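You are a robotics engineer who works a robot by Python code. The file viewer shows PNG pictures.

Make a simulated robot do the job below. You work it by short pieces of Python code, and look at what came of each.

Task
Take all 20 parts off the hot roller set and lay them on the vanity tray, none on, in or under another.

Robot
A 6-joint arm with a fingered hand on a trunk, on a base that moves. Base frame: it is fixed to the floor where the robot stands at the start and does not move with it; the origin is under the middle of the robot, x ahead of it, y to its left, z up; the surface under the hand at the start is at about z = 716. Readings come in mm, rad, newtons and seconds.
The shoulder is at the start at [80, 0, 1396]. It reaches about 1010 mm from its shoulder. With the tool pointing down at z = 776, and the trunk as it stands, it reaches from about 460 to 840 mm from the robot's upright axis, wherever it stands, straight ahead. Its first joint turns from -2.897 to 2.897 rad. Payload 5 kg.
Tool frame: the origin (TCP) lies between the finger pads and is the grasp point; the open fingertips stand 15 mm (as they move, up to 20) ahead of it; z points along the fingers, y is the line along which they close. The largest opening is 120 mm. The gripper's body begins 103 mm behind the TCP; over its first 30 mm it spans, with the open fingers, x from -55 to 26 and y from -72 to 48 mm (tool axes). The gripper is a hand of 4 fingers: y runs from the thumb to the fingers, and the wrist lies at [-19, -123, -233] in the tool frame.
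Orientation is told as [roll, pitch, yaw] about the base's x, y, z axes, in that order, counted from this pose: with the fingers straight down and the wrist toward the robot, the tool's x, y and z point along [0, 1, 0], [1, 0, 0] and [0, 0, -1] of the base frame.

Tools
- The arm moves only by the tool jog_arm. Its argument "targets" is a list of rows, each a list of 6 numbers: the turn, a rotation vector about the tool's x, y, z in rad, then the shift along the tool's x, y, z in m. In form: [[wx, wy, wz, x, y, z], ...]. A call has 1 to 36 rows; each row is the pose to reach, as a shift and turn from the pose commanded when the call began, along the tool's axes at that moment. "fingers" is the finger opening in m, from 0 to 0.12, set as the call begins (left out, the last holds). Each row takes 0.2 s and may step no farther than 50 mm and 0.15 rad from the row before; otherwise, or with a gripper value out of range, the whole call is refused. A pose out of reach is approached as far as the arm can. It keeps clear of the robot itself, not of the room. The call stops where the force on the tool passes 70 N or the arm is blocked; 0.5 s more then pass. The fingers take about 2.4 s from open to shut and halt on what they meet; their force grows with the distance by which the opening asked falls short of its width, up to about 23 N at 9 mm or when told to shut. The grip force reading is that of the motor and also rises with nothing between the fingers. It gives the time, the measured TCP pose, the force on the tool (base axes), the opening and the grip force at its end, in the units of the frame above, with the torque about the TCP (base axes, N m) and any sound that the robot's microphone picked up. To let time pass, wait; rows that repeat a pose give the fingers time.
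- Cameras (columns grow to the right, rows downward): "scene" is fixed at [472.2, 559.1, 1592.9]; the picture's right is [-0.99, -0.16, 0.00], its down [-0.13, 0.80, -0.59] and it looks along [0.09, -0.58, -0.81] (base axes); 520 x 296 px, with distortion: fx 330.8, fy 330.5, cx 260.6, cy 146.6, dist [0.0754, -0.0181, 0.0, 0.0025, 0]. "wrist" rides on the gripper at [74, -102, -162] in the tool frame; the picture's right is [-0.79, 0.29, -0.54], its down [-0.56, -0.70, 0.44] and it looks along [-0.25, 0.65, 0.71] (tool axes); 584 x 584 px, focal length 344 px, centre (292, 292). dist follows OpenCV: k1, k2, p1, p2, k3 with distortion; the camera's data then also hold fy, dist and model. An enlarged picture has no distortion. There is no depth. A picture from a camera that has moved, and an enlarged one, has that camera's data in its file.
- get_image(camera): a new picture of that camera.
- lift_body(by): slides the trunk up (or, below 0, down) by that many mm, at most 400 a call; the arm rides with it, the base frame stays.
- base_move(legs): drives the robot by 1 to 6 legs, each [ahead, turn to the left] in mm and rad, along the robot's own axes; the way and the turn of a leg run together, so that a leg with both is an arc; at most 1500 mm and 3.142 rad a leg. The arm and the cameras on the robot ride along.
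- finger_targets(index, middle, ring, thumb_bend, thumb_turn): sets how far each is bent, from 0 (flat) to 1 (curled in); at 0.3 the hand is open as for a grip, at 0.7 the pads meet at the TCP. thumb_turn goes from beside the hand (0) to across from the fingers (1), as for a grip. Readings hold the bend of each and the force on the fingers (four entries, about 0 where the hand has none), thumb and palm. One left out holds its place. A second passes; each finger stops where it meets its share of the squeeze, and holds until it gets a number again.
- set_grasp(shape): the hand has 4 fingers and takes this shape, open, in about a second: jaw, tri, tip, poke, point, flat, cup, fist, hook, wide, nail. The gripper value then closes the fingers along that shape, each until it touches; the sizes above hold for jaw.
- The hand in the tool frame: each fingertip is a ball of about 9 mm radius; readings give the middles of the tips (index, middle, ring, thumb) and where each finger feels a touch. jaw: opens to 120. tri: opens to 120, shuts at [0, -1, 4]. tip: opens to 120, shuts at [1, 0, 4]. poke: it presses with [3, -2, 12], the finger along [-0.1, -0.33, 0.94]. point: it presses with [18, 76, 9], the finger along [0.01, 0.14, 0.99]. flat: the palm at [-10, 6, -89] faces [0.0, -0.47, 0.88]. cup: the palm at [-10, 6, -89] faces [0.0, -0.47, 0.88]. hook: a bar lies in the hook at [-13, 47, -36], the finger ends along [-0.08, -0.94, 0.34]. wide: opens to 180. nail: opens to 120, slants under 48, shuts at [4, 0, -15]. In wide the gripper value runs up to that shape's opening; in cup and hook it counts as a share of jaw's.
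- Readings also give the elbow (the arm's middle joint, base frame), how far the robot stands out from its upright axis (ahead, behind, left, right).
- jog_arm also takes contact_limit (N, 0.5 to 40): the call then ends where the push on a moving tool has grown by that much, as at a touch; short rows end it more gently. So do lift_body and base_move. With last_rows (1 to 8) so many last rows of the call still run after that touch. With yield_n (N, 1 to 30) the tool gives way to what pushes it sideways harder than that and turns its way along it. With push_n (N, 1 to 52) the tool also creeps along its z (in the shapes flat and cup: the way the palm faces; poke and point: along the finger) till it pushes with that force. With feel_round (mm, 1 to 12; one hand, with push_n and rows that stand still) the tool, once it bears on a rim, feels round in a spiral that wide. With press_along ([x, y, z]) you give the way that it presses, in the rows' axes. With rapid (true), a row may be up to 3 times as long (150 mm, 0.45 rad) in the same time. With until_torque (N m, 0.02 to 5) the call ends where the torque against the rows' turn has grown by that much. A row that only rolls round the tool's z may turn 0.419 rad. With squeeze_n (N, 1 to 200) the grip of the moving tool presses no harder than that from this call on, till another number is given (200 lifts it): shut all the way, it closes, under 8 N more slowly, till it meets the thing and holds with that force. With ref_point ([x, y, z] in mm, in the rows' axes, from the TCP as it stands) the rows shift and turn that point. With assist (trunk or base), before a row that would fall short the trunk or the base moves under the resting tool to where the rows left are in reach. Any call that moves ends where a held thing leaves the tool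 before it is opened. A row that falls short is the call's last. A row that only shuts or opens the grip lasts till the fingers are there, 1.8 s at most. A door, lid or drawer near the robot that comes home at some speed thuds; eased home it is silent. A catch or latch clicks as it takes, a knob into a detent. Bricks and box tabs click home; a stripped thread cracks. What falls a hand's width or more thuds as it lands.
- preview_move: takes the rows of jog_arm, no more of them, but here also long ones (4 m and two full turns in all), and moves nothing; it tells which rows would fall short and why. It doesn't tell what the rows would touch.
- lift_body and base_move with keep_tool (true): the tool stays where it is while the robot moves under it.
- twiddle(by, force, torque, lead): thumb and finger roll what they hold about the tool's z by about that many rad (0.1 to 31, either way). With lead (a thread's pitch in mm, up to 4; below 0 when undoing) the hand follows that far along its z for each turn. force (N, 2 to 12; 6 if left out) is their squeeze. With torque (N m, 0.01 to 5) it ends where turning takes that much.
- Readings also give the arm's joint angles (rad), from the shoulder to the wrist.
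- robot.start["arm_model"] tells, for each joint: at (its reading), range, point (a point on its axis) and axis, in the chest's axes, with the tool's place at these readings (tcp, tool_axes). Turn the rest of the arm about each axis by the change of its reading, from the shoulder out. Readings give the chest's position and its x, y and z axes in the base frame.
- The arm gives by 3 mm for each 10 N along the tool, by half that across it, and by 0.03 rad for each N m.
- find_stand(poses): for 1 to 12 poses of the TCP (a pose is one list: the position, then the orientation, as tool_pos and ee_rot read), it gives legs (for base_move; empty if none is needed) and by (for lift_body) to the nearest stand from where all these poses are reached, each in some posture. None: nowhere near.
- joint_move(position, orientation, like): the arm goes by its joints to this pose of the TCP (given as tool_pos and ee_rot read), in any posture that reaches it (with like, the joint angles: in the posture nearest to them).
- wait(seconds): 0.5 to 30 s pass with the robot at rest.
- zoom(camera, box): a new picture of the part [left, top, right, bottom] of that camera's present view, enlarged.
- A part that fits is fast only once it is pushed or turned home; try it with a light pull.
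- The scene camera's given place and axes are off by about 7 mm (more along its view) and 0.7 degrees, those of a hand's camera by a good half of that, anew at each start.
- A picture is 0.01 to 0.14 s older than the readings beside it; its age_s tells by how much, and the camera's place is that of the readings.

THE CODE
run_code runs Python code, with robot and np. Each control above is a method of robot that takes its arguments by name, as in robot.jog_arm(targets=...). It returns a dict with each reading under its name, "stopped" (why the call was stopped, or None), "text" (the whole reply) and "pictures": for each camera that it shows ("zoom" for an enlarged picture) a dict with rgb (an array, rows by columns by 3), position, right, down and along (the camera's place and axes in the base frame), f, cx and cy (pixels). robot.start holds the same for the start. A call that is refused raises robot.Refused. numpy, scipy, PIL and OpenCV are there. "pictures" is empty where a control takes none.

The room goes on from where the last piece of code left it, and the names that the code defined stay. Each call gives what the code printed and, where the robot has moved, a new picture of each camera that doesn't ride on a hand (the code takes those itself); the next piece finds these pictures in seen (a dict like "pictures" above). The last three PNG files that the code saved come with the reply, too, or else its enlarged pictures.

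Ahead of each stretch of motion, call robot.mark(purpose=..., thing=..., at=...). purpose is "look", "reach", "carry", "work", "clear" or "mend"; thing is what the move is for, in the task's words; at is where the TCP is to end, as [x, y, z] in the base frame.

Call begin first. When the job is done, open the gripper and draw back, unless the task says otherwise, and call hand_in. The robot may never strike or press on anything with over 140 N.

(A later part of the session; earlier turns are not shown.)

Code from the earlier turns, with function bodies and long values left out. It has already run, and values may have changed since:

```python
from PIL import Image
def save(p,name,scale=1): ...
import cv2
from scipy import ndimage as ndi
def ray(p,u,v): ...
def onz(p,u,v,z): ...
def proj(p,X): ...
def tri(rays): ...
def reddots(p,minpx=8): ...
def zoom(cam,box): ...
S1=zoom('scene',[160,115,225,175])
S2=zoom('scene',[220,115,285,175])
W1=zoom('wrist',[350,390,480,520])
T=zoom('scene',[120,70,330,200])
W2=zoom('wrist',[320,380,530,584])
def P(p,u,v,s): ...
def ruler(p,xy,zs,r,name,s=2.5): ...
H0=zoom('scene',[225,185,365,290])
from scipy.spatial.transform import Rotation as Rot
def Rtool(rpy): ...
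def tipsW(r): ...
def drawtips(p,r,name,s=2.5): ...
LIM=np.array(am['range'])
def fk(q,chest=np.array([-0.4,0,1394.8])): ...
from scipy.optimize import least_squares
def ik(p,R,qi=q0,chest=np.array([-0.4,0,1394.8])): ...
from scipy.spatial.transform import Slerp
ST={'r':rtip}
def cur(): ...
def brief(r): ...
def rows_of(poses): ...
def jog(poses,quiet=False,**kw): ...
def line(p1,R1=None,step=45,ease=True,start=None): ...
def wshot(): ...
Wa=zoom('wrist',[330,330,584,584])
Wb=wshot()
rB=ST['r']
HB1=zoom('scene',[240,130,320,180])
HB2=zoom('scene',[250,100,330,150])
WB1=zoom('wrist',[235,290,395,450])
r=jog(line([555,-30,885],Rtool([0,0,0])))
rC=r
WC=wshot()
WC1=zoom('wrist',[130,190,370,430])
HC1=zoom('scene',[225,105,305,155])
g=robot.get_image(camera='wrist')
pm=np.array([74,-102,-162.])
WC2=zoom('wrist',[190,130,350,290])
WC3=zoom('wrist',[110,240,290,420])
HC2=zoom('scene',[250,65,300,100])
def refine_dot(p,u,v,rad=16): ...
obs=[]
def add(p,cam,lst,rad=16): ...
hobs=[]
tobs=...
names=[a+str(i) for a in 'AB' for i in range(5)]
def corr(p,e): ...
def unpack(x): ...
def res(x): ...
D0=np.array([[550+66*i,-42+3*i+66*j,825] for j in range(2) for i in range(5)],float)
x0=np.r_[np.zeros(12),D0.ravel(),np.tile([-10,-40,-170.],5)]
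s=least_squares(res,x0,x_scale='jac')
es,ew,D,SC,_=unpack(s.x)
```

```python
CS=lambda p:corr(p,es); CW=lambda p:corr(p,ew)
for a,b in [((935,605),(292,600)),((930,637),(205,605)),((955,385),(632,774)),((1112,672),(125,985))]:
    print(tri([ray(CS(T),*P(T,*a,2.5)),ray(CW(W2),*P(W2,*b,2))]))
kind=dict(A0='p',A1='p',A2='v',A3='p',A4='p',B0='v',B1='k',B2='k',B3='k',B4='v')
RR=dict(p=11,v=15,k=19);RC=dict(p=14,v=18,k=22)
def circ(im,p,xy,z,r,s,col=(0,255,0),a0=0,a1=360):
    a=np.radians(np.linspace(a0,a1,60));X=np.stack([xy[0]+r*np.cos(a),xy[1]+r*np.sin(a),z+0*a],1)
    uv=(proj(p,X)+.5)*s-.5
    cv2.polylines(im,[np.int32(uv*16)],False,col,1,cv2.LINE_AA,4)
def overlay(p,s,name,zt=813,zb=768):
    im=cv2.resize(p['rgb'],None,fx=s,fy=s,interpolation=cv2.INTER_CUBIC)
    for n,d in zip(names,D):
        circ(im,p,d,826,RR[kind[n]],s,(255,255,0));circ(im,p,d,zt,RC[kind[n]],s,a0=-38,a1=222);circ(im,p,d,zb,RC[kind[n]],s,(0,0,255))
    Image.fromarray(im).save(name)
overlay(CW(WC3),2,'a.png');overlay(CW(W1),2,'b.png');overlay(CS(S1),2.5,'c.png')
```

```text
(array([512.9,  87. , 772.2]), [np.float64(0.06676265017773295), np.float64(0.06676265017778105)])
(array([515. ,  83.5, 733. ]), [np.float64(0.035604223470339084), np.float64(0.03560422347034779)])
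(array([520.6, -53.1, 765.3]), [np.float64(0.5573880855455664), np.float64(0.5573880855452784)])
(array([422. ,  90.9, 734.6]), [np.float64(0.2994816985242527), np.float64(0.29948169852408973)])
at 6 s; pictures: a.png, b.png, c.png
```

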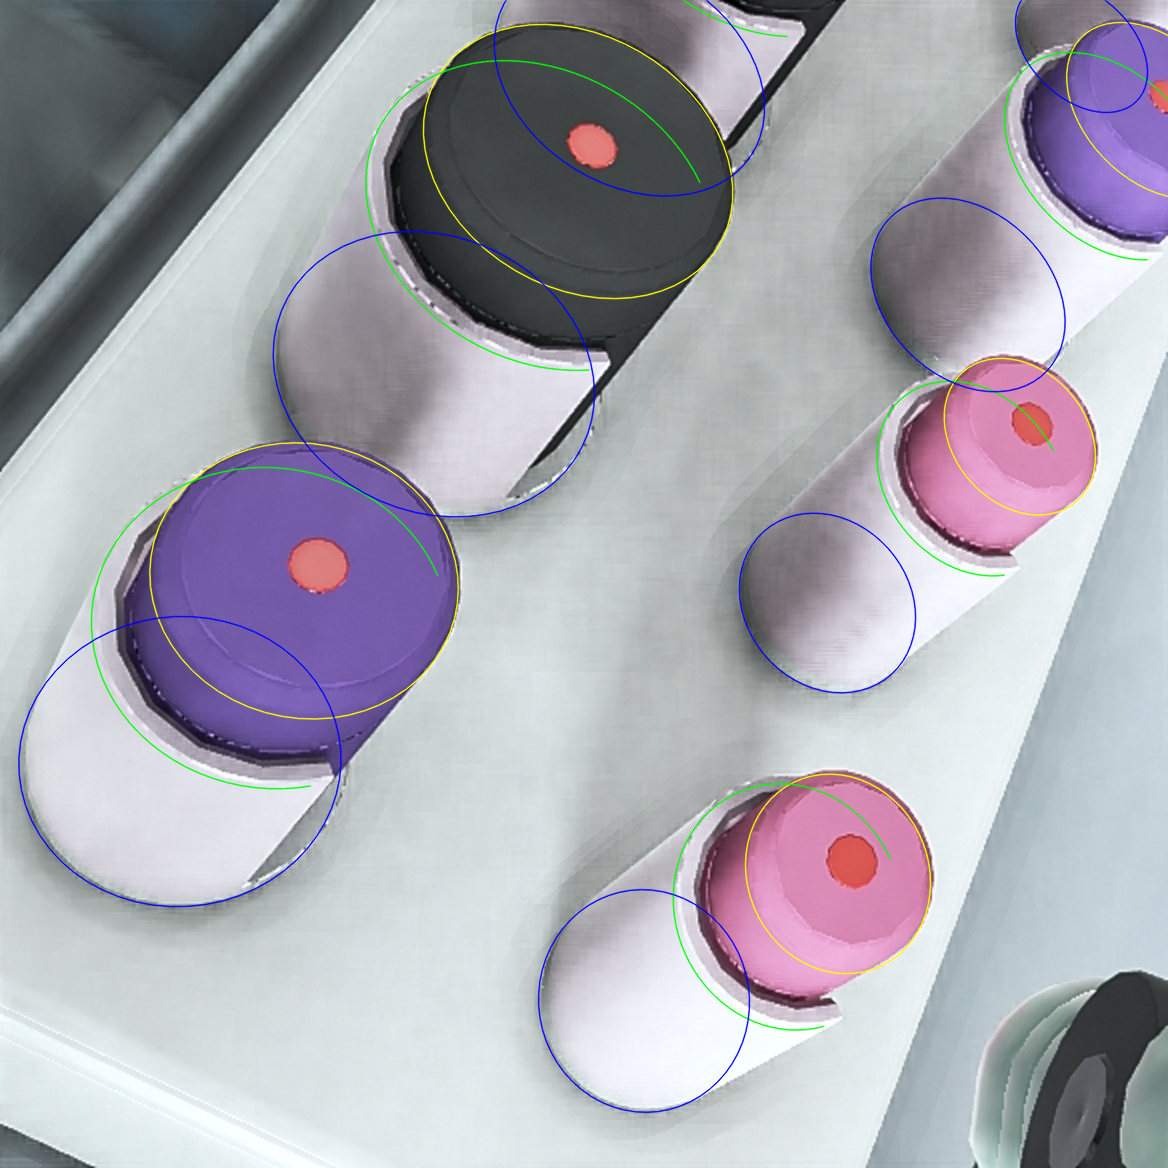

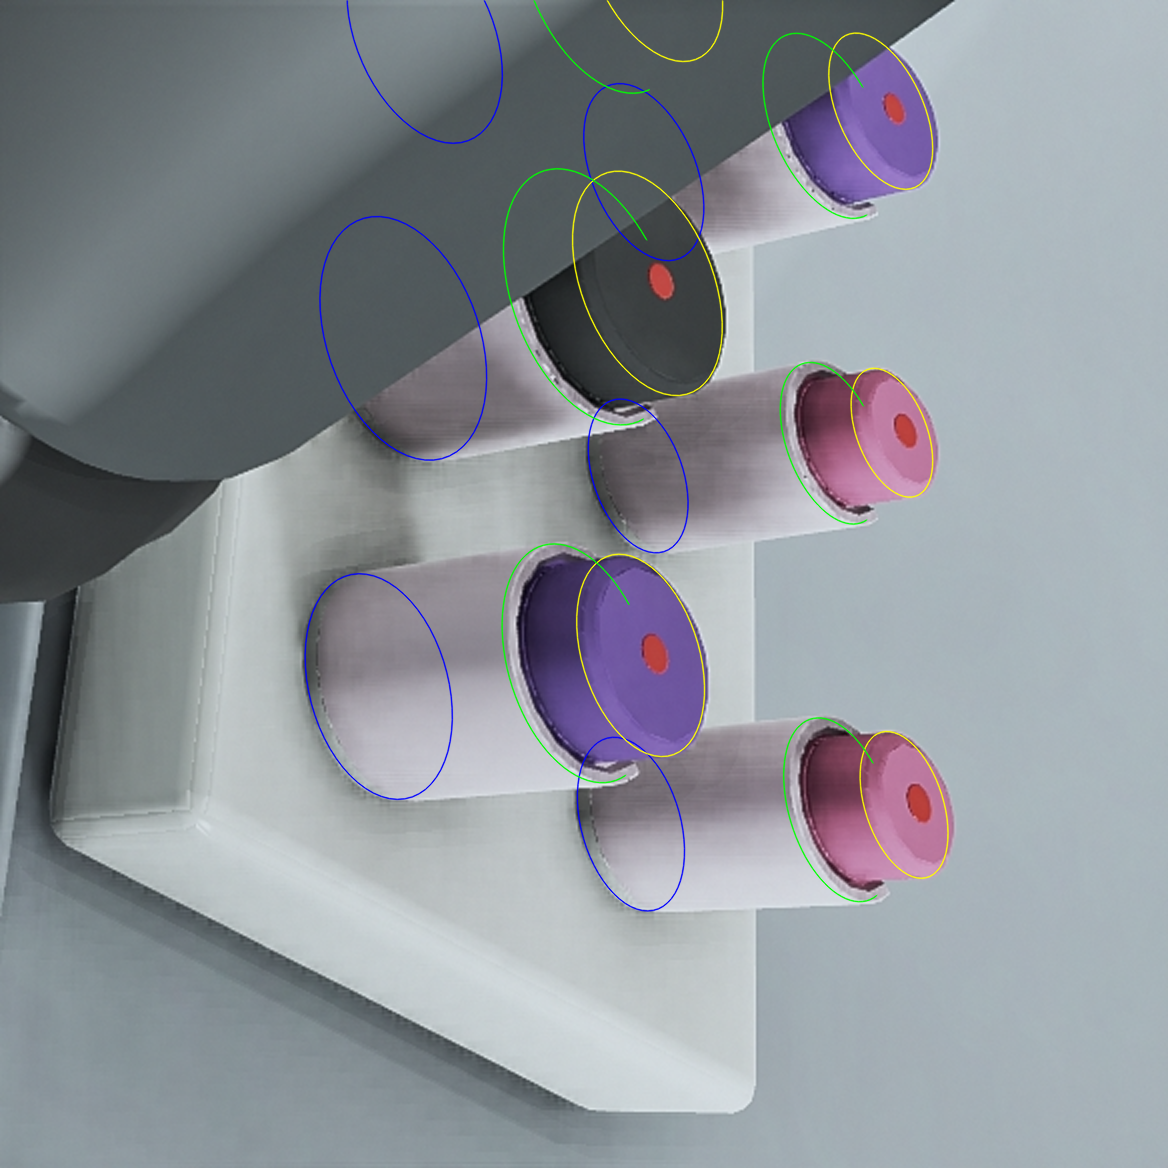

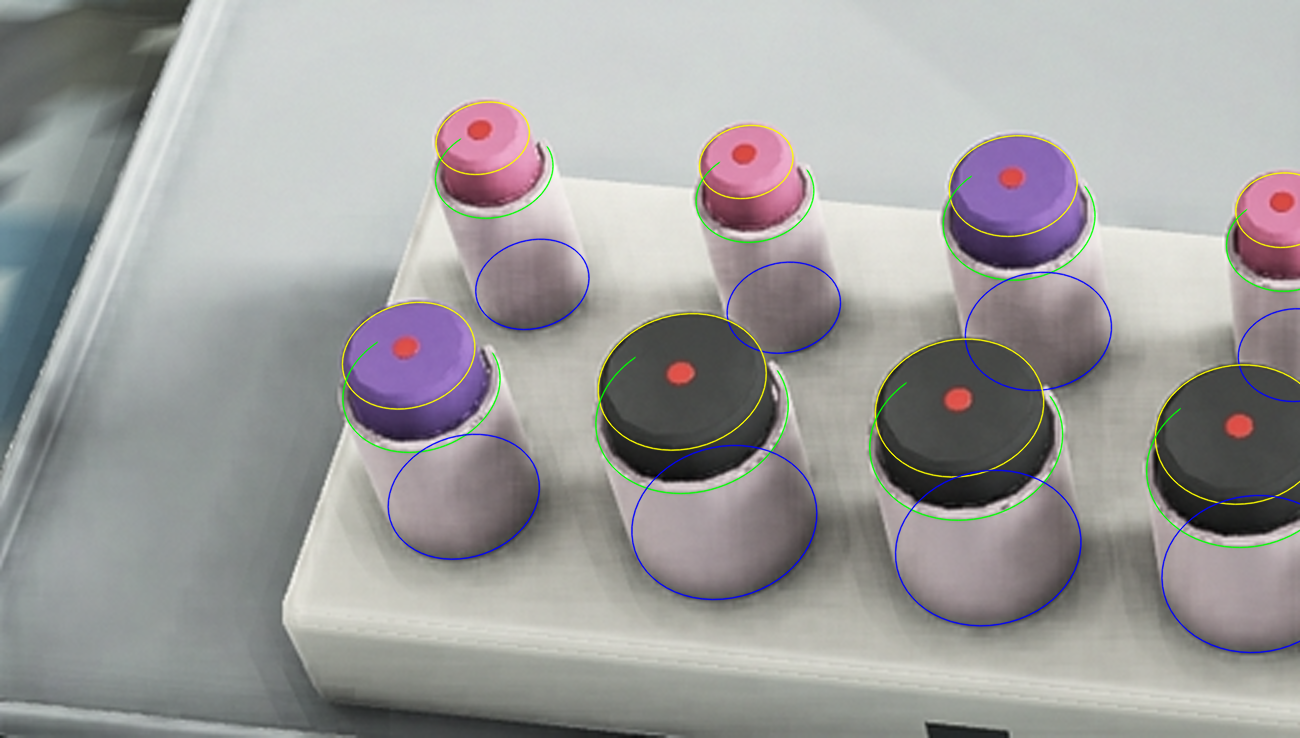

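```python
def totool(X,r): return Rtool(r['ee_rot']).T@(X-np.array(r['tool_pos']))
for nm,a,b in [('iDIP',(470,161),(880,503)),('iPIP',(425,66),(1008,335)),('tIP',(926,177),(712,1082)),('tMCP',(972,46),(910,1030)),('itip',(541,183),(853,652))]:
    X,e=tri([ray(CS(HC1),*P(0,*a,2.5)),ray(CW(WC1),*P(0,*b,2))]);print(nm,totool(X,rC),np.round(e,1))
# middle finger caps on plane x_tool=-2
for nm,a in [('mDIP',(680,30)),('mPIP',(515,15))]:
  o,d=ray(CS(HC1),*P(0,*a,2.5));o=totool(o,rC);d=Rtool(rC['ee_rot']).T@d
  for xt in (-2,-4): print(nm,o+d*(xt-o[0])/d[0])
Hc=zoom('scene',[240,85,300,128]);drawtips(CS(Hc),rC,'a.png')
# tray corners
for z in (734,737): print([onz(CS(T),*P(T,u,v,2.5),z) for u,v in [(338,65),(1140,127),(1115,676),(130,576)]])
print(tri([ray(CS(T),*P(T,134,578,2.5)),ray(CW(WC2),*P(0,275,47,1.5))]))
print(tri([ray(CS(T),*P(T,298,537,2.5)),ray(CW(WC2),*P(0,243,155,1.5))]))
```

```text
iDIP [ 10.6  39.9 -12.8] [0.4 0.4]
iPIP [ 14.7  46.3 -42.1] [0.5 0.5]
tIP [ 11.5 -43.5 -23.3] [0.5 0.5]
tMCP [ 15.7 -50.3 -63.2] [0.9 0.9]
itip [ 1.  28.7  2.2] [0.1 0.1]
mDIP [ -2.    3.2 -40.8]
mDIP [ -4.    3.4 -38.5]
mPIP [ -2.   33.  -40.1]
mPIP [ -4.   33.4 -37.8]
[array([ 943.9, -272.9,  734. ]), array([ 433.3, -291.2,  734. ]), array([420.1,  92.4, 734. ]), array([934.3, 110.1, 734. ])]
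[array([ 942.3, -269.9,  737. ]), array([ 433.4, -288.2,  737. ]), array([420.3,  94. , 737. ]), array([932.7, 111.6, 737. ])]
(array([932.2, 110.5, 733.3]), [np.float64(0.11675146093973332), np.float64(0.11675146093983324)])
(array([840. ,  92.1, 764.9]), [np.float64(0.7419282542415445), np.float64(0.7419282542415923)])
at 6 s; pictures: a.png
```

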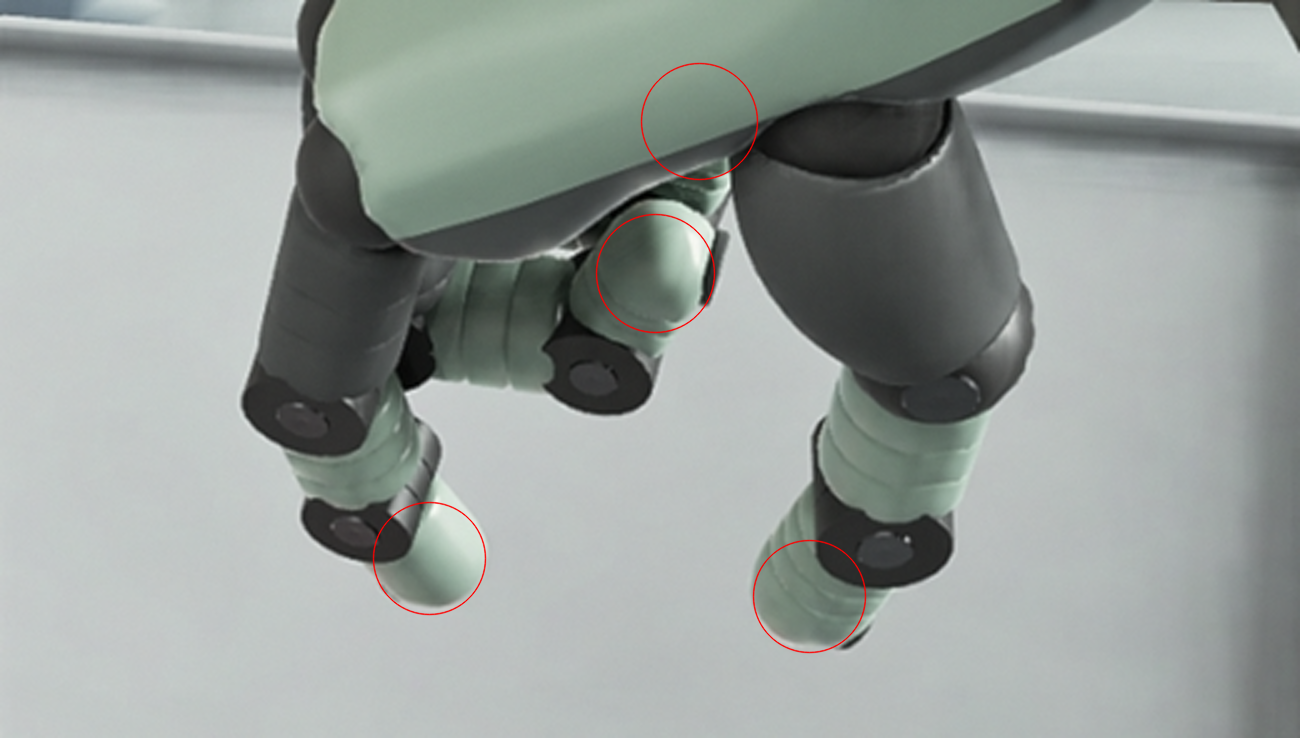

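```python
np.set_printoptions(precision=1,suppress=True)
DD={n:d for n,d in zip(names,D)}
for yaw in (0.35,0.55):
  for p in [(552,47,811),(552,47,890),(808,56,811),(470,-250,760),(470,-250,860),(790,-240,760),(790,-240,860)]:
    q,e=ik(np.array(p,float),Rtool([0,0,yaw]),chest=np.array([0,0,1298.8]))
    print(yaw,p,np.round(q,2).tolist(),round(e,4),'' if np.all((q>=LIM[:,0]-1e-6)&(q<=LIM[:,1]+1e-6)) else 'LIM')
a=DD['A0'];RA=Rtool([0,0,0.35])
robot.mark(purpose='reach',thing='clip of the first pink roller',at=[a[0],a[1],811])
r=jog(line([a[0],a[1],848],RA),fingers=0.040)
def wview(name,box=[200,260,400,460],s=1.6,extra=None):
    p=CW(zoom('wrist',box));im=cv2.resize(p['rgb'],None,fx=s,fy=s,interpolation=cv2.INTER_CUBIC)
    for n,d in DD.items():
        uv=(proj(p,d)+.5)*s-.5;cv2.drawMarker(im,tuple(np.int32(np.clip(uv,-1e4,1e4))),(0,255,0),cv2.MARKER_CROSS,14,1)
    Image.fromarray(im).save(name);return p
p=wview('a.png')
```

```text
0.35 (552, 47, 811) [0.04, 0.04, 0.0, 2.1, 0.23, -1.53, -0.32] 0.0 
0.35 (552, 47, 890) [0.04, 0.16, 0.0, 2.23, 0.23, -1.77, -0.27] 0.0 
0.35 (808, 56, 811) [0.01, 0.66, 0.0, 1.15, 0.23, -1.21, -0.37] 0.0 
0.35 (470, -250, 760) [0.83, 0.13, 0.0, 1.83, 0.59, -1.66, -1.04] 0.0 
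0.35 (470, -250, 860) [0.83, 0.23, 0.0, 2.02, 0.63, -1.9, -0.87] 0.0 
0.35 (790, -240, 760) [0.46, 0.88, 0.0, 0.58, 0.53, -1.05, -0.99] 0.0 
0.35 (790, -240, 860) [0.46, 0.85, 0.0, 0.93, 0.47, -1.33, -0.82] 0.0 
0.55 (552, 47, 811) [0.09, 0.08, 0.0, 2.05, 0.37, -1.59, -0.53] 0.0 
0.55 (552, 47, 890) [0.09, 0.19, 0.0, 2.18, 0.38, -1.81, -0.44] 0.0 
0.55 (808, 56, 811) [0.04, 0.7, 0.0, 1.07, 0.36, -1.23, -0.61] 0.0 
0.55 (470, -250, 760) [0.84, 0.18, 0.0, 1.76, 0.65, -1.76, -1.21] 0.0 
0.55 (470, -250, 860) [0.84, 0.28, 0.0, 1.94, 0.7, -1.98, -1.02] 0.0 
0.55 (790, -240, 760) [0.48, 1.06, 0.0, 0.21, 0.66, -0.99, -1.32] 0.0196 
0.55 (790, -240, 860) [0.48, 0.94, 0.0, 0.75, 0.56, -1.36, -1.06] 0.0 
pos [557.2, -16.8, 848.3] rot [-0.006, 0.001, 0.351] F [0.3, 0.1, 0.1] w 40.5 gf 0.0 ff [0.0, 0.1, 0.0, 0.1, 0.0, 0.0] tips [-0.3, 29.1, 5.5] [0.4, -29.7, 2.9] stop None {}
at 8 s; pictures: scene, a.png
```

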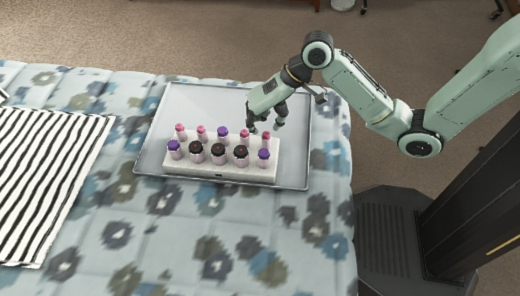

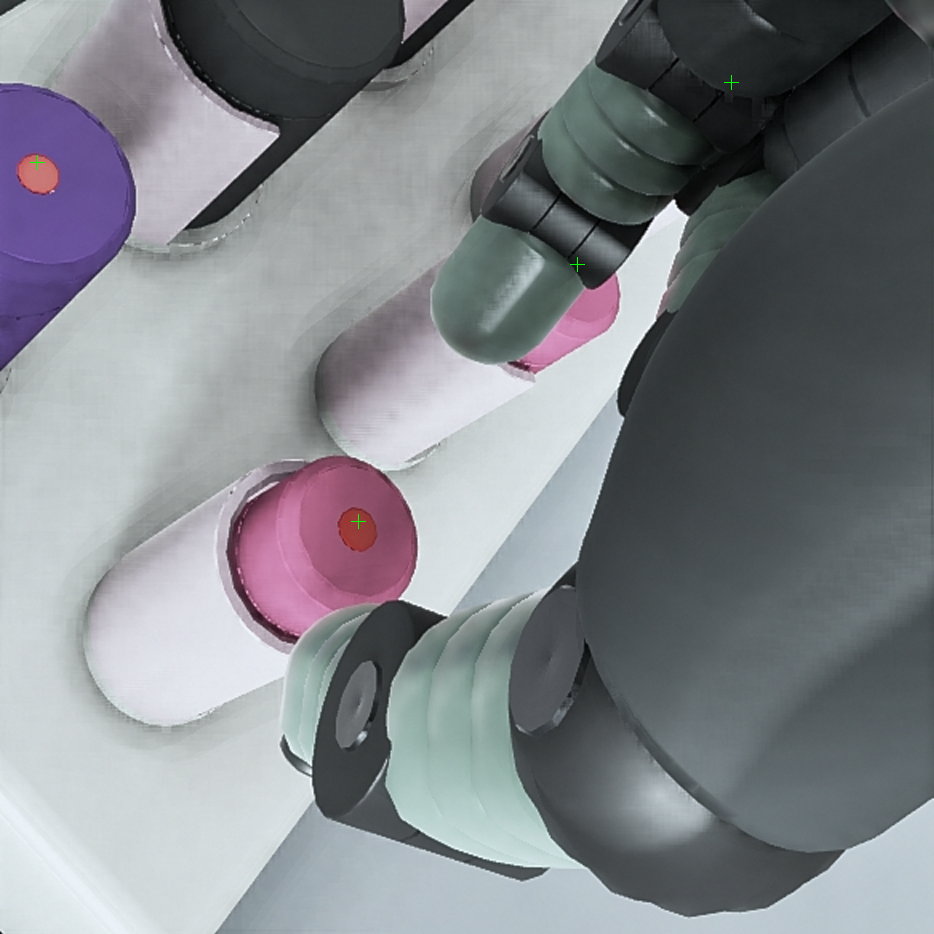

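```python
ST['cmd']=(np.array([557.0,-16.8,848.3]),Rtool([-0.003,0.001,0.35]))
def cur(): return ST['cmd']
def meas(r=None):
    r=r or ST['r'];return np.array(r['tool_pos'],float),Rtool(r['ee_rot'])
LOG=[]
def jog(poses,quiet=False,gain=0.3,**kw):
    r=robot.jog_arm(targets=rows_of(poses),**kw);ST['r']=r;LOG.append(r)
    pm_,Rm=meas(r);pt,Rt=poses[-1];pt=np.asarray(pt,float)
    if r['stopped'] or np.linalg.norm(pm_-pt)>6: ST['cmd']=(pm_,Rm)
    else: ST['cmd']=(pt+gain*(pm_-pt),Rot.from_rotvec(gain*Rot.from_matrix(Rm@Rt.T).as_rotvec()).as_matrix()@Rt)
    if not quiet: brief(r)
    return r
r=jog(line([a[0],a[1],811],RA,step=15),contact_limit=4)
if not r['stopped']:
    r=jog([cur()],fingers=0.0,squeeze_n=8,gain=0);print(r['text'])
p=wview('a.png')
Hc=zoom('scene',[235,105,305,160]);save(Hc,'b.png',2)
```

```text
pos [554.4, -17.2, 812.6] rot [-0.004, -0.004, 0.348] F [0.3, -0.6, -0.9] w 40.5 gf 0.0 ff [0.1, 0.0, 0.0, 0.0, 0.0, 0.0] tips [-0.3, 29.1, 5.5] [0.4, -29.7, 2.9] stop None {}
pos [554.2, -15.8, 812.0] rot [-0.005, -0.003, 0.351] F [2.9, 0.3, 0.3] w 22.0 gf 8.3 ff [7.5, 0.0, 0.0, 0.0, 4.9, 0.0] tips [0.8, 20.9, 5.4] [0.1, -23.4, 4.5] stop None {'mean force': [0.63, 0.25, 0.33], 'touch': [[1.1, 13.4, 4.7], None, None, [0.6, -14.8, 3.8]]}
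time_s: 10.8
tool_pos: [554.2, -15.8, 812.0]
ee_rot: [-0.005, -0.003, 0.351]
contact_force: [2.9, 0.3, 0.3]
mean force: [0.63, 0.25, 0.33]
moment: [0.0, -0.02, 0.02]
gripper_width: 22.0
gripper_force: 8.3
shape: tip
bend: [0.62, 0.94, 0.96, 0.61, 1.0]
finger forces: [7.5, 0.0, 0.0, 0.0, 4.9, 0.0]
fingertips: [[0.8, 20.9, 5.4], [-10.9, -4.0, -57.8], [-31.8, -8.0, -68.2], [0.1, -23.4, 4.5]]
touch: [[1.1, 13.4, 4.7], -, -, [0.6, -14.8, 3.8]]
joint angles: [0.206, 0.066, 0.0, 2.073, 0.321, -1.566, -0.463]
elbow: [143.3, -13.4, 893.1]
joints allow a turn about the tool's z of: [1.745, -1.047]
trunk travel left (down, up): [-575.0, 265.0]
robot x, y, heading: [-6.7, 4.5, 0.004]
stands out: [613.0, 296.0, 338.0, 338.0]
chest position: [1.7, -0.6, 1299.3]
chest axes: [[1.0, 0.0, -0.0003], [0.0, 1.0, -0.0001], [0.0003, 0.0001, 1.0]]
at 11 s; pictures: scene, a.png, b.png
```

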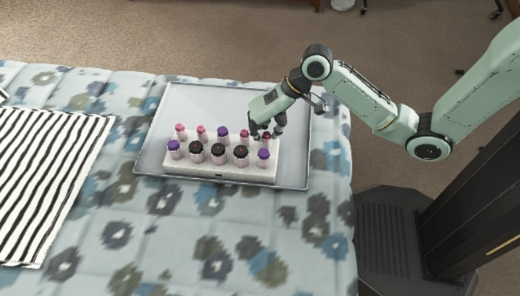

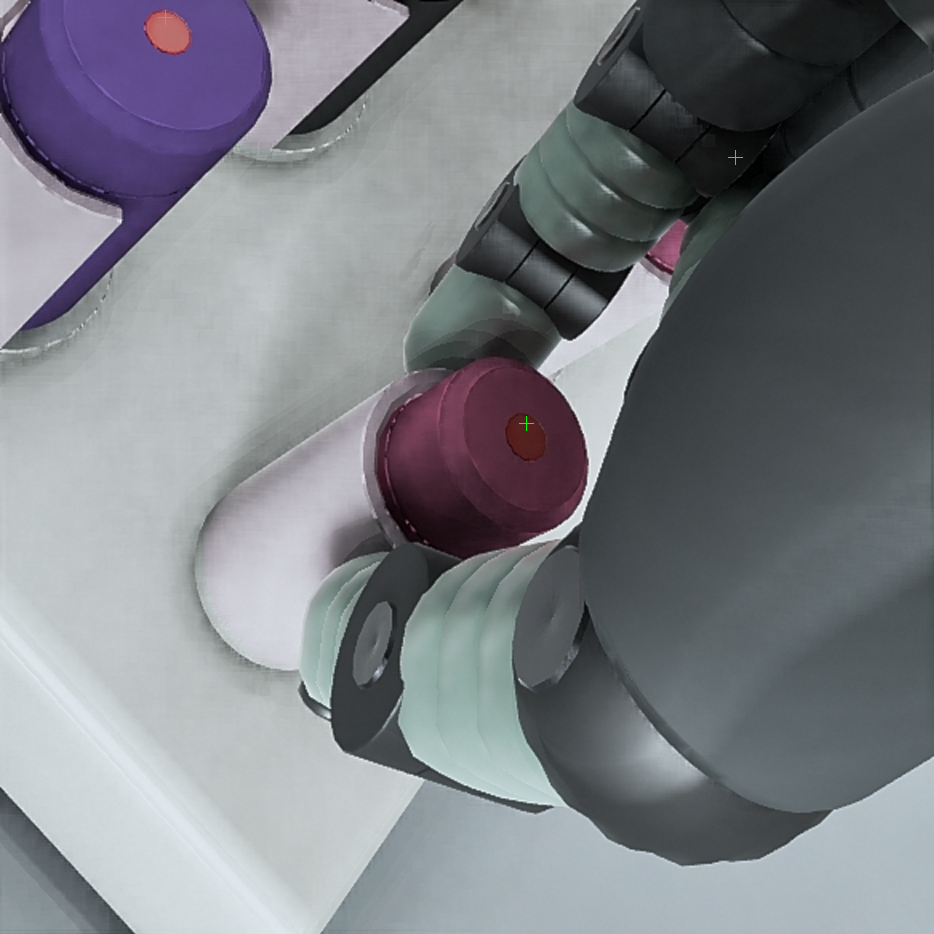

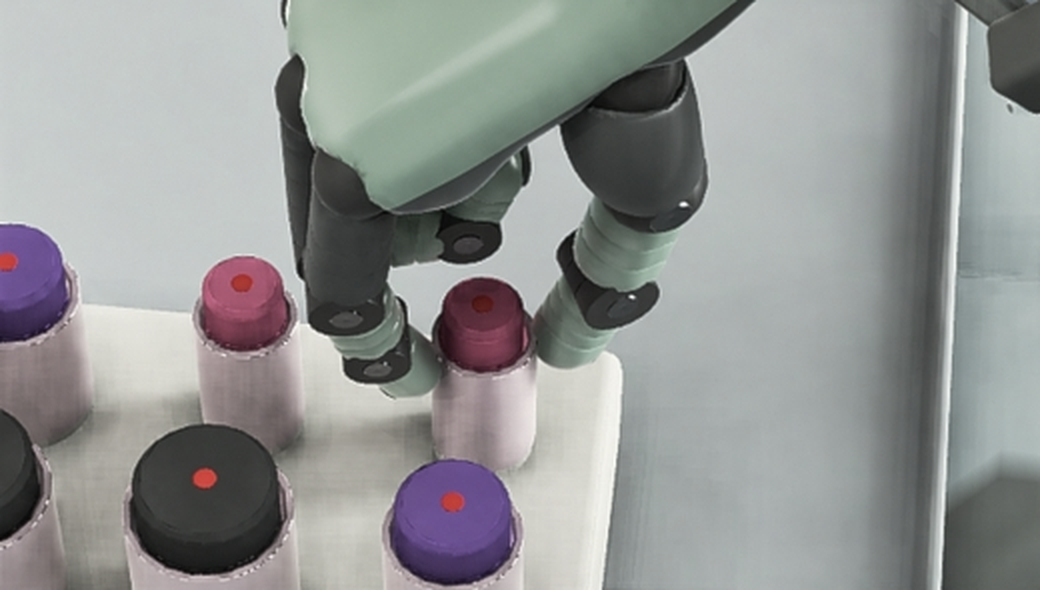

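```python
robot.mark(purpose='carry',thing='clip of the first pink roller',at=[470,-210,762])
p0,Rc=cur();sh=Rc[:,1]*1.5
r=jog([(p0+sh,Rc),(p0+sh+[0,0,4],Rc),(p0+sh+[0,0,12],Rc),(p0+sh+[0,0,22],Rc)])
p=wview('a.png')
Hc=zoom('scene',[235,100,305,155]);save(Hc,'b.png',2)
```

```text
pos [556.5, -16.6, 832.8] rot [-0.004, -0.002, 0.349] F [-0.1, 1.2, 0.2] w 21.1 gf 8.6 ff [7.5, 0.0, 0.0, 0.1, 7.6, 0.0] tips [2.0, 19.9, 5.1] [-0.1, -23.6, 4.6] stop None {'touch': [[1.5, 13.1, 5.5], None, None, [0.0, -15.7, 4.2]]}
at 12 s; pictures: scene, a.png, b.png
```

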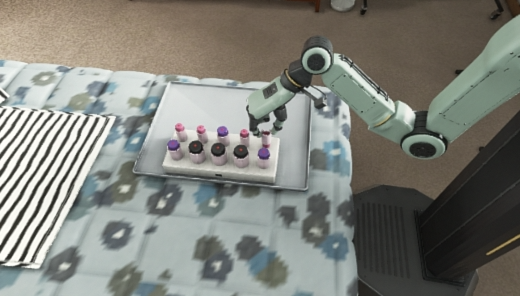

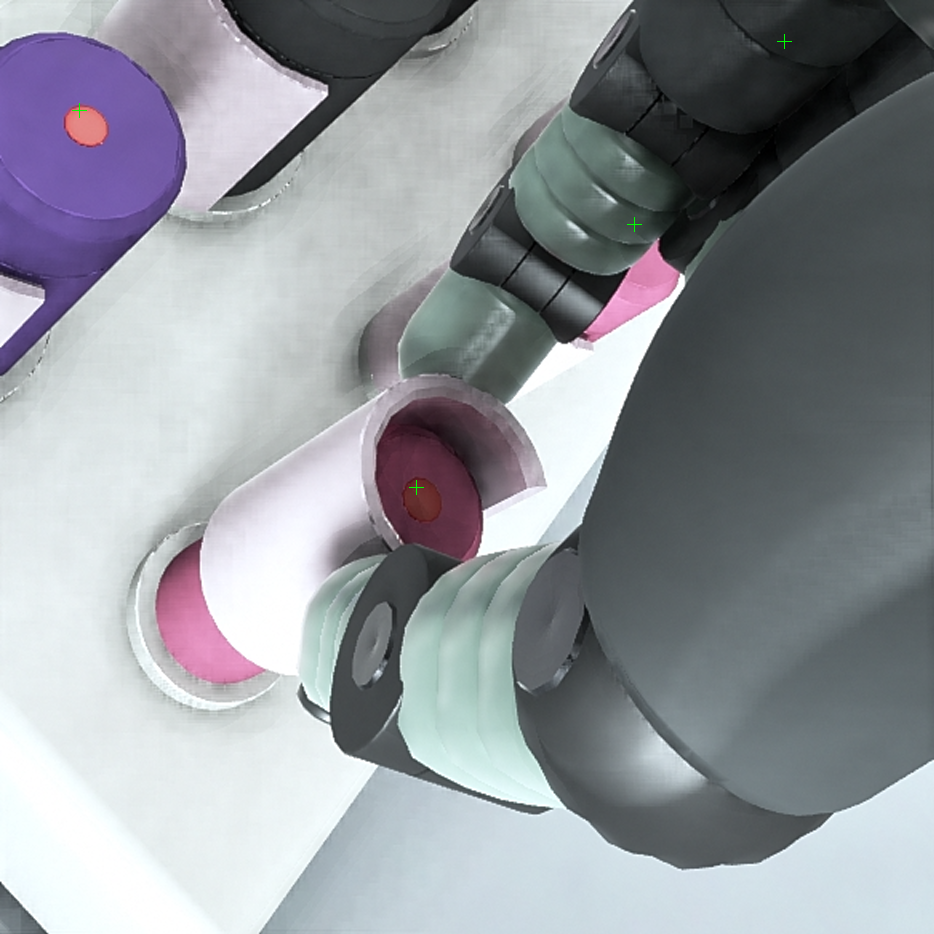

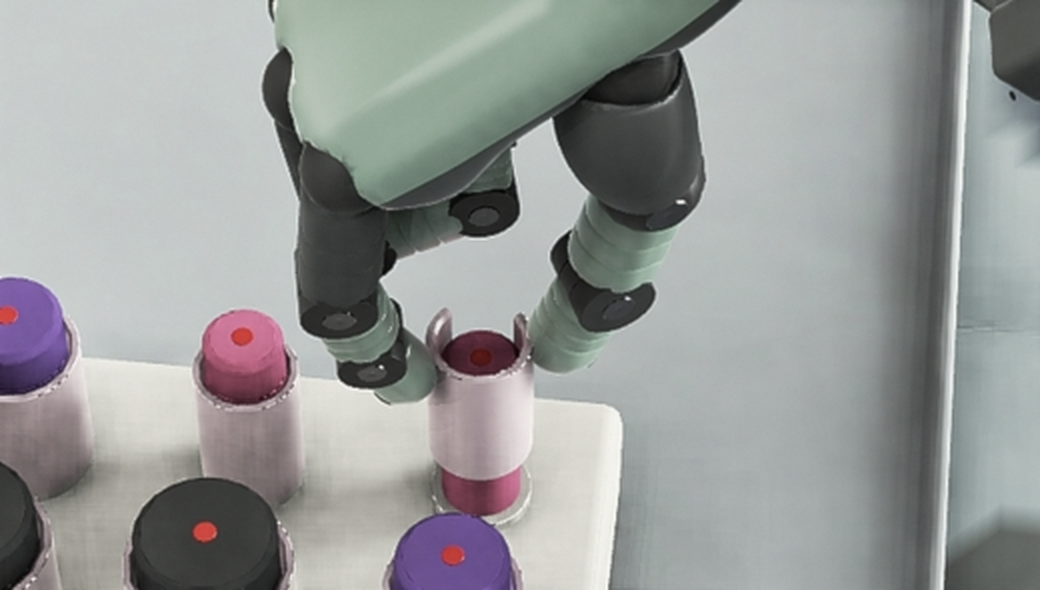

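```python
TO=np.array([433.3,-291.2]);ty=0.035;TU=np.array([np.cos(ty),np.sin(ty)]);TV=np.array([-np.sin(ty),np.cos(ty)])
def slot(n,part):
    i=int(n[1]);v={('A','r'):40,('A','c'):84,('B','r'):135,('B','c'):189}[(n[0],part)]
    return TO+TU*(50+76*i)+TV*v
def bez(a,b,c,d,n=120):
    t=np.linspace(0,1,n)[:,None];a,b,c,d=map(np.asarray,(a,b,c,d))
    return (1-t)**3*a+3*(1-t)**2*t*b+3*(1-t)*t*t*c+t**3*d
def seg(a,b,n=40): return np.linspace(np.asarray(a,float),np.asarray(b,float),n)
def timed(pts,vmax,v0=8,v1=8,acc=11):
    # pts: dense path, vmax: per-point limit in mm per row -> arc lengths of rows
    d=np.linalg.norm(np.diff(pts,axis=0),axis=1);keep=np.r_[True,d>1e-6];pts=pts[keep];v=np.array(vmax,float)[keep]
    d=np.linalg.norm(np.diff(pts,axis=0),axis=1);s=np.r_[0,np.cumsum(d)]
    t=np.diff(pts,axis=0)/d[:,None];k=np.r_[0,np.linalg.norm(np.diff(t,axis=0),axis=1)/((d[1:]+d[:-1])/2),0]
    v=np.minimum(v,np.maximum(14,np.sqrt(20/np.maximum(k,1e-6))))
    v[0]=min(v[0],v0);v[-1]=min(v[-1],v1)
    for i in range(1,len(v)): v[i]=min(v[i],np.sqrt(v[i-1]**2+2*acc*d[i-1]))
    for i in range(len(v)-2,-1,-1): v[i]=min(v[i],np.sqrt(v[i+1]**2+2*acc*d[i]))
    T_=np.r_[0,np.cumsum(d/((v[1:]+v[:-1])/2))];n=int(np.ceil(T_[-1]));ss=np.interp(np.arange(1,n+1)/n*T_[-1],T_,s)
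    return np.stack([np.interp(ss,s,pts[:,j]) for j in range(3)],1)
def hop(p1,R1,zup,zdown,h0=45,h1=None,vup=22,vdown=25,v0=6,v1=5,p0=None):
    # straight up to zup, arc over, straight down from zdown to p1
    pc,Rc=cur();p0=pc if p0 is None else p0;p1=np.asarray(p1,float)
    A=np.r_[p0[:2],max(zup,p0[2])];B=np.r_[p1[:2],max(zdown,p1[2])];top=max(A[2],B[2])
    if h1 is None:h1=h0
    parts=[seg(p0,A),bez(A,np.r_[A[:2],top+h0],np.r_[B[:2],top+h1],B),seg(B,p1)]
    pts=timed(np.vstack(parts),np.r_[[vup]*40,[46]*120,[vdown]*40],v0,v1)
    L=np.linalg.norm(p1[:2]-p0[:2]);f=np.clip(np.linalg.norm(pts[:,:2]-p0[:2],axis=1)/max(L,1e-6),0,1);f[-1]=1
    sl=Slerp([0,1],Rot.from_matrix([Rc,R1]))
    return [(p,sl(t).as_matrix()) for p,t in zip(pts,f)]
def check(poses):
    q=np.array(ST['r']['joint angles']);ch=np.array(ST['r']['chest position']);m=9;el=9
    for p,R in poses:
        q,e=ik(p,R,q,ch);idx=[0,1,3,4,5,6]
        m=min(m,np.min(np.minimum(q-LIM[:,0],LIM[:,1]-q)[idx]) if e<1e-3 else -1);el=min(el,q[3])
    return round(m,2),round(el,2)
s0=slot('A0','c');print(s0)
path=hop(np.r_[s0,782],RA,875,805,h0=30,h1=5,v0=12)
print(np.array([p for p,_ in path]),check(path))
robot.mark(purpose='carry',thing='clip of the first pink roller',at=[s0[0],s0[1],764])
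r=jog(path)
p=wview('a.png',box=[160,260,400,500])
Hc=zoom('scene',[255,75,325,125]);save(Hc,'b.png',2)
```

```text
[ 480.3 -205.5]
[[ 556.1  -16.3  850.6]
 [ 556.1  -16.3  871.3]
 [ 553.4  -23.   883.1]
 [ 544.9  -44.4  887.2]
 [ 532.1  -76.2  885.8]
 [ 516.  -116.5  877.9]
 [ 500.  -156.5  863.1]
 [ 486.7 -189.5  840.4]
 [ 480.7 -204.7  813.5]
 [ 480.3 -205.5  792.4]
 [ 480.3 -205.5  782. ]] (np.float64(0.17), np.float64(1.96))
pos [478.8, -204.2, 781.9] rot [-0.002, -0.002, 0.35] F [0.7, -0.2, -0.1] w 22.8 gf 7.7 ff [7.5, 0.1, 0.1, 0.1, 7.6, 0.1] tips [2.0, 19.9, 5.1] [1.4, -24.2, 2.6] stop None {'touch': [[1.2, 13.3, 4.6], None, None, [1.2, -16.0, 2.8]]}
at 15 s; pictures: scene, a.png, b.png
```

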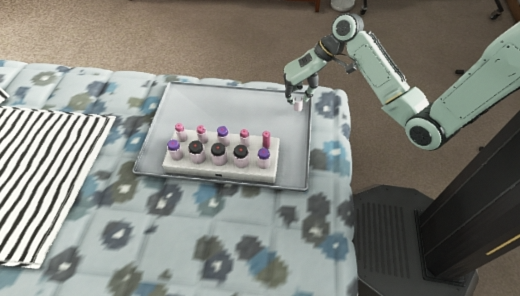

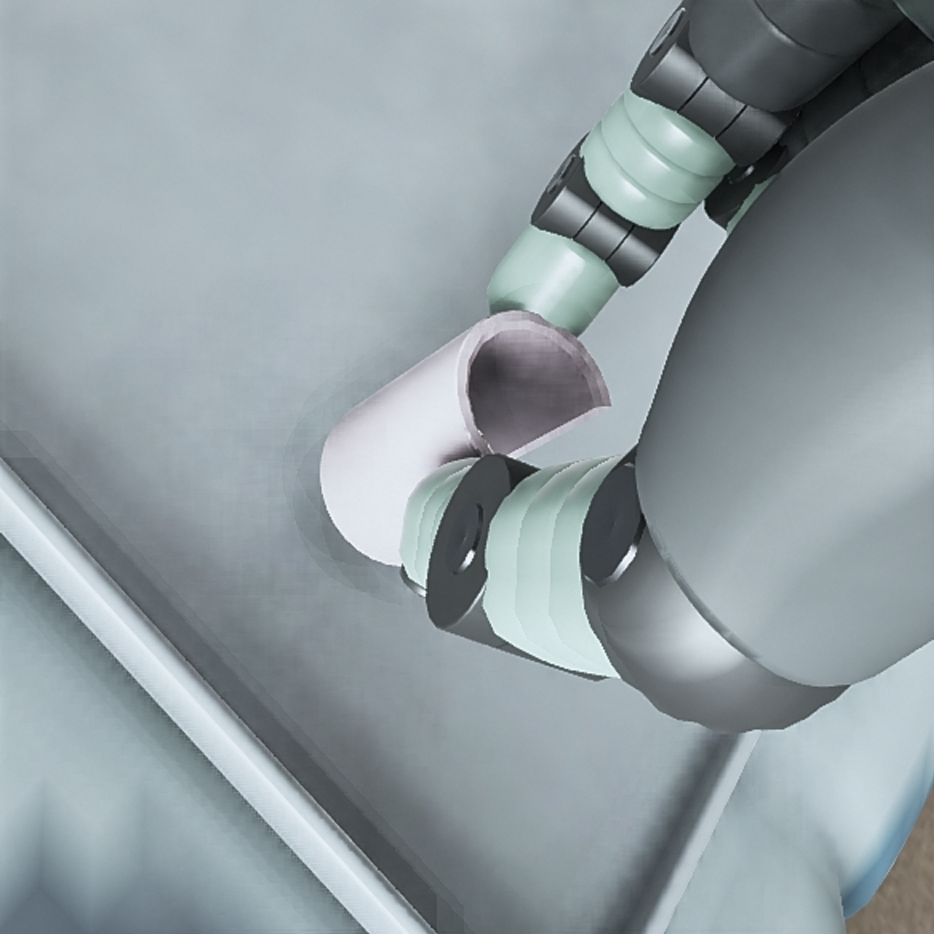

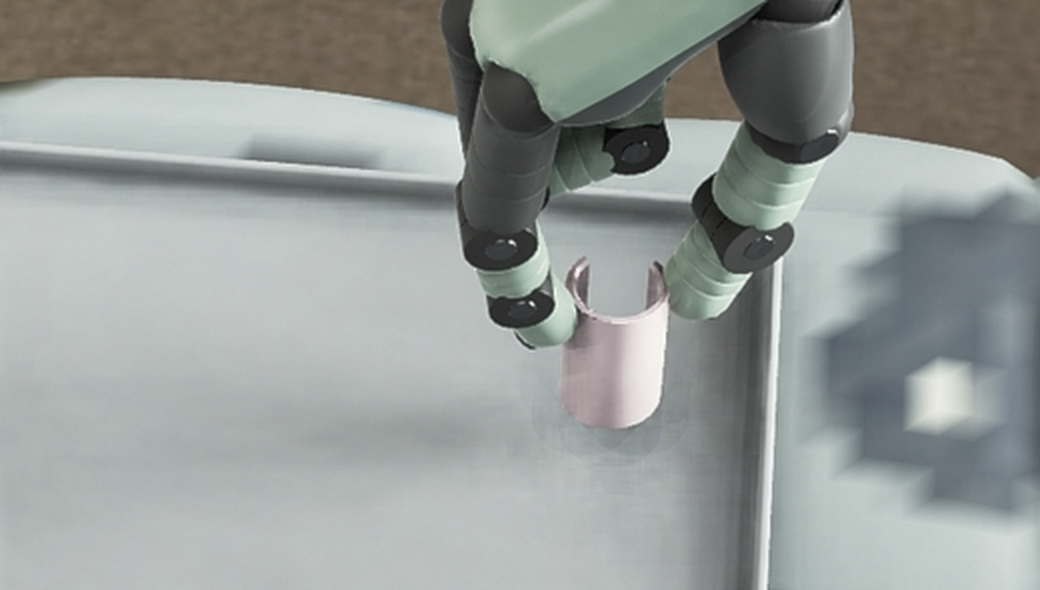

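```python
p0,Rc=cur()
r=jog([(p0-[0,0,k],Rc) for k in np.arange(3,28,2.5)],contact_limit=2)
print(r['text'])
p=wview('a.png',box=[160,260,400,500])
Hc=zoom('scene',[265,80,325,120]);save(Hc,'b.png',2)
```

```text
pos [481.9, -205.2, 764.2] rot [-0.002, -0.004, 0.35] F [0.7, 0.8, 0.9] w 23.1 gf 8.4 ff [7.8, 0.1, 0.1, 0.0, 7.8, 0.0] tips [0.9, 17.8, 4.9] [1.4, -24.2, 2.6] stop stopped in row 9: the force on the tool changed by as much as was asked; the commanded pose now lies on the row's line, as far along as the tool got {'touch': [[0.8, 12.3, 4.8], None, None, [1.2, -16.0, 2.7]]}
time_s: 17.0
tool_pos: [481.9, -205.2, 764.2]
ee_rot: [-0.002, -0.004, 0.35]
contact_force: [0.7, 0.8, 0.9]
moment: [0.0, 0.0, -0.02]
gripper_width: 23.1
gripper_force: 8.4
shape: tip
bend: [0.63, 1.0, 1.0, 0.6, 1.0]
finger forces: [7.8, 0.1, 0.1, 0.0, 7.8, 0.0]
fingertips: [[0.9, 17.8, 4.9], [-10.7, -2.9, -70.1], [-32.4, -5.0, -77.5], [1.4, -24.2, 2.6]]
touch: [[0.8, 12.3, 4.8], -, -, [1.2, -16.0, 2.7]]
joint angles: [0.738, 0.072, 0.0, 1.916, 0.564, -1.635, -0.949]
elbow: [130.4, -46.1, 894.0]
joints allow a turn about the tool's z of: [2.269, -0.698]
trunk travel left (down, up): [-577.0, 263.0]
robot x, y, heading: [-6.7, 4.5, 0.004]
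stands out: [540.0, 296.0, 338.0, 338.0]
chest position: [-1.2, 0.2, 1296.6]
chest axes: [[1.0, 0.0, 0.0002], [0.0, 1.0, 0.0], [-0.0002, 0.0, 1.0]]
stopped in row 9: the force on the tool changed by as much as was asked; the commanded pose now lies on the row's line, as far along as the tool got
at 17 s; pictures: scene, a.png, b.png
```

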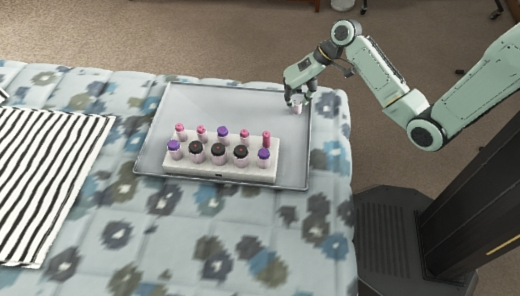

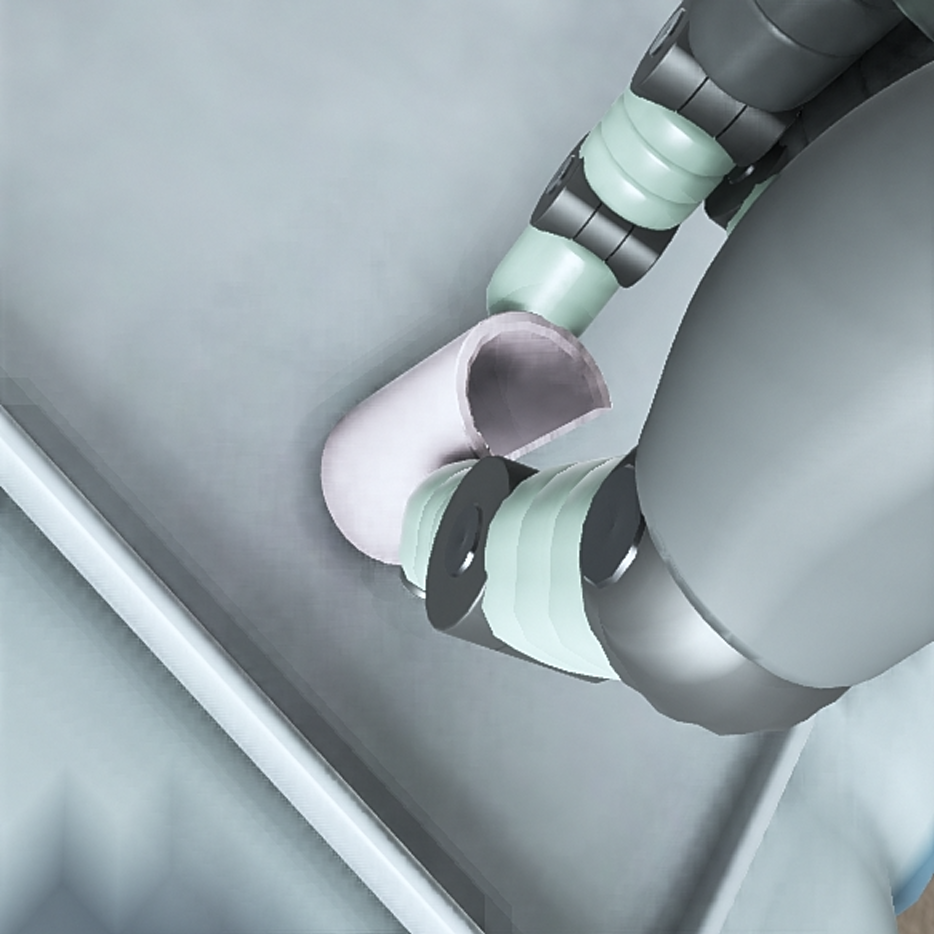

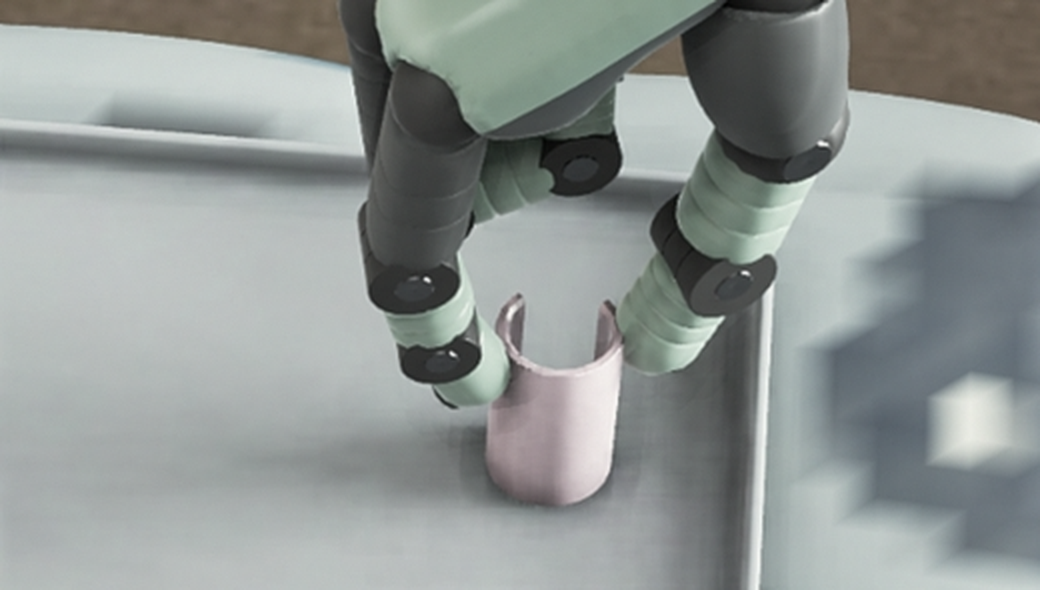

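```python
def release(w,thing):
    robot.mark(purpose='clear',thing=thing,at=list(map(float,cur()[0])))
    return jog([cur()],fingers=w,gain=0.2,quiet=True)
def gpos(n,R,z):
    return np.r_[DD[n][:2],z]+R[:,1]*1.2-R[:,0]*0.7
release(0.038,'clip of the first pink roller');brief(ST['r'])
g=gpos('A0',RA,818)
robot.mark(purpose='reach',thing='first pink roller',at=list(map(float,g)))
path=hop(g,RA,790,848,h0=10,h1=28,vup=25,vdown=20,v0=10);print(np.array([p for p,_ in path]),check(path))
r=jog(path)
p=wview('a.png')
Hc=zoom('scene',[235,85,325,160]);save(Hc,'b.png',2)
```

```text
pos [482.0, -205.2, 763.8] rot [-0.002, -0.002, 0.35] F [0.0, 1.4, -0.5] w 40.6 gf 0.1 ff [0.0, 0.0, 0.0, 0.0, 0.1, 0.0] tips [1.2, 28.1, 4.9] [0.3, -29.4, 3.1] stop None {'mean force': [0.04, -0.1, 0.39]}
[[ 481.9 -205.2  778.6]
 [ 482.7 -203.2  801.7]
 [ 489.5 -185.9  824.6]
 [ 502.4 -153.1  842.8]
 [ 517.8 -113.8  854.4]
 [ 533.   -75.2  860. ]
 [ 545.   -44.7  860.2]
 [ 553.1  -24.   856. ]
 [ 556.   -16.7  845.3]
 [ 556.   -16.7  827.8]
 [ 556.   -16.7  818. ]] (np.float64(0.22), np.float64(1.95))
pos [556.1, -16.3, 817.2] rot [0.0, 0.004, 0.349] F [0.2, 0.2, 0.3] w 40.5 gf 0.0 ff [0.1, 0.0, 0.1, 0.0, 0.1, 0.0] tips [0.9, 29.0, 5.5] [-0.5, -29.3, 2.7] stop None {}
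at 21 s; pictures: scene, a.png, b.png
```

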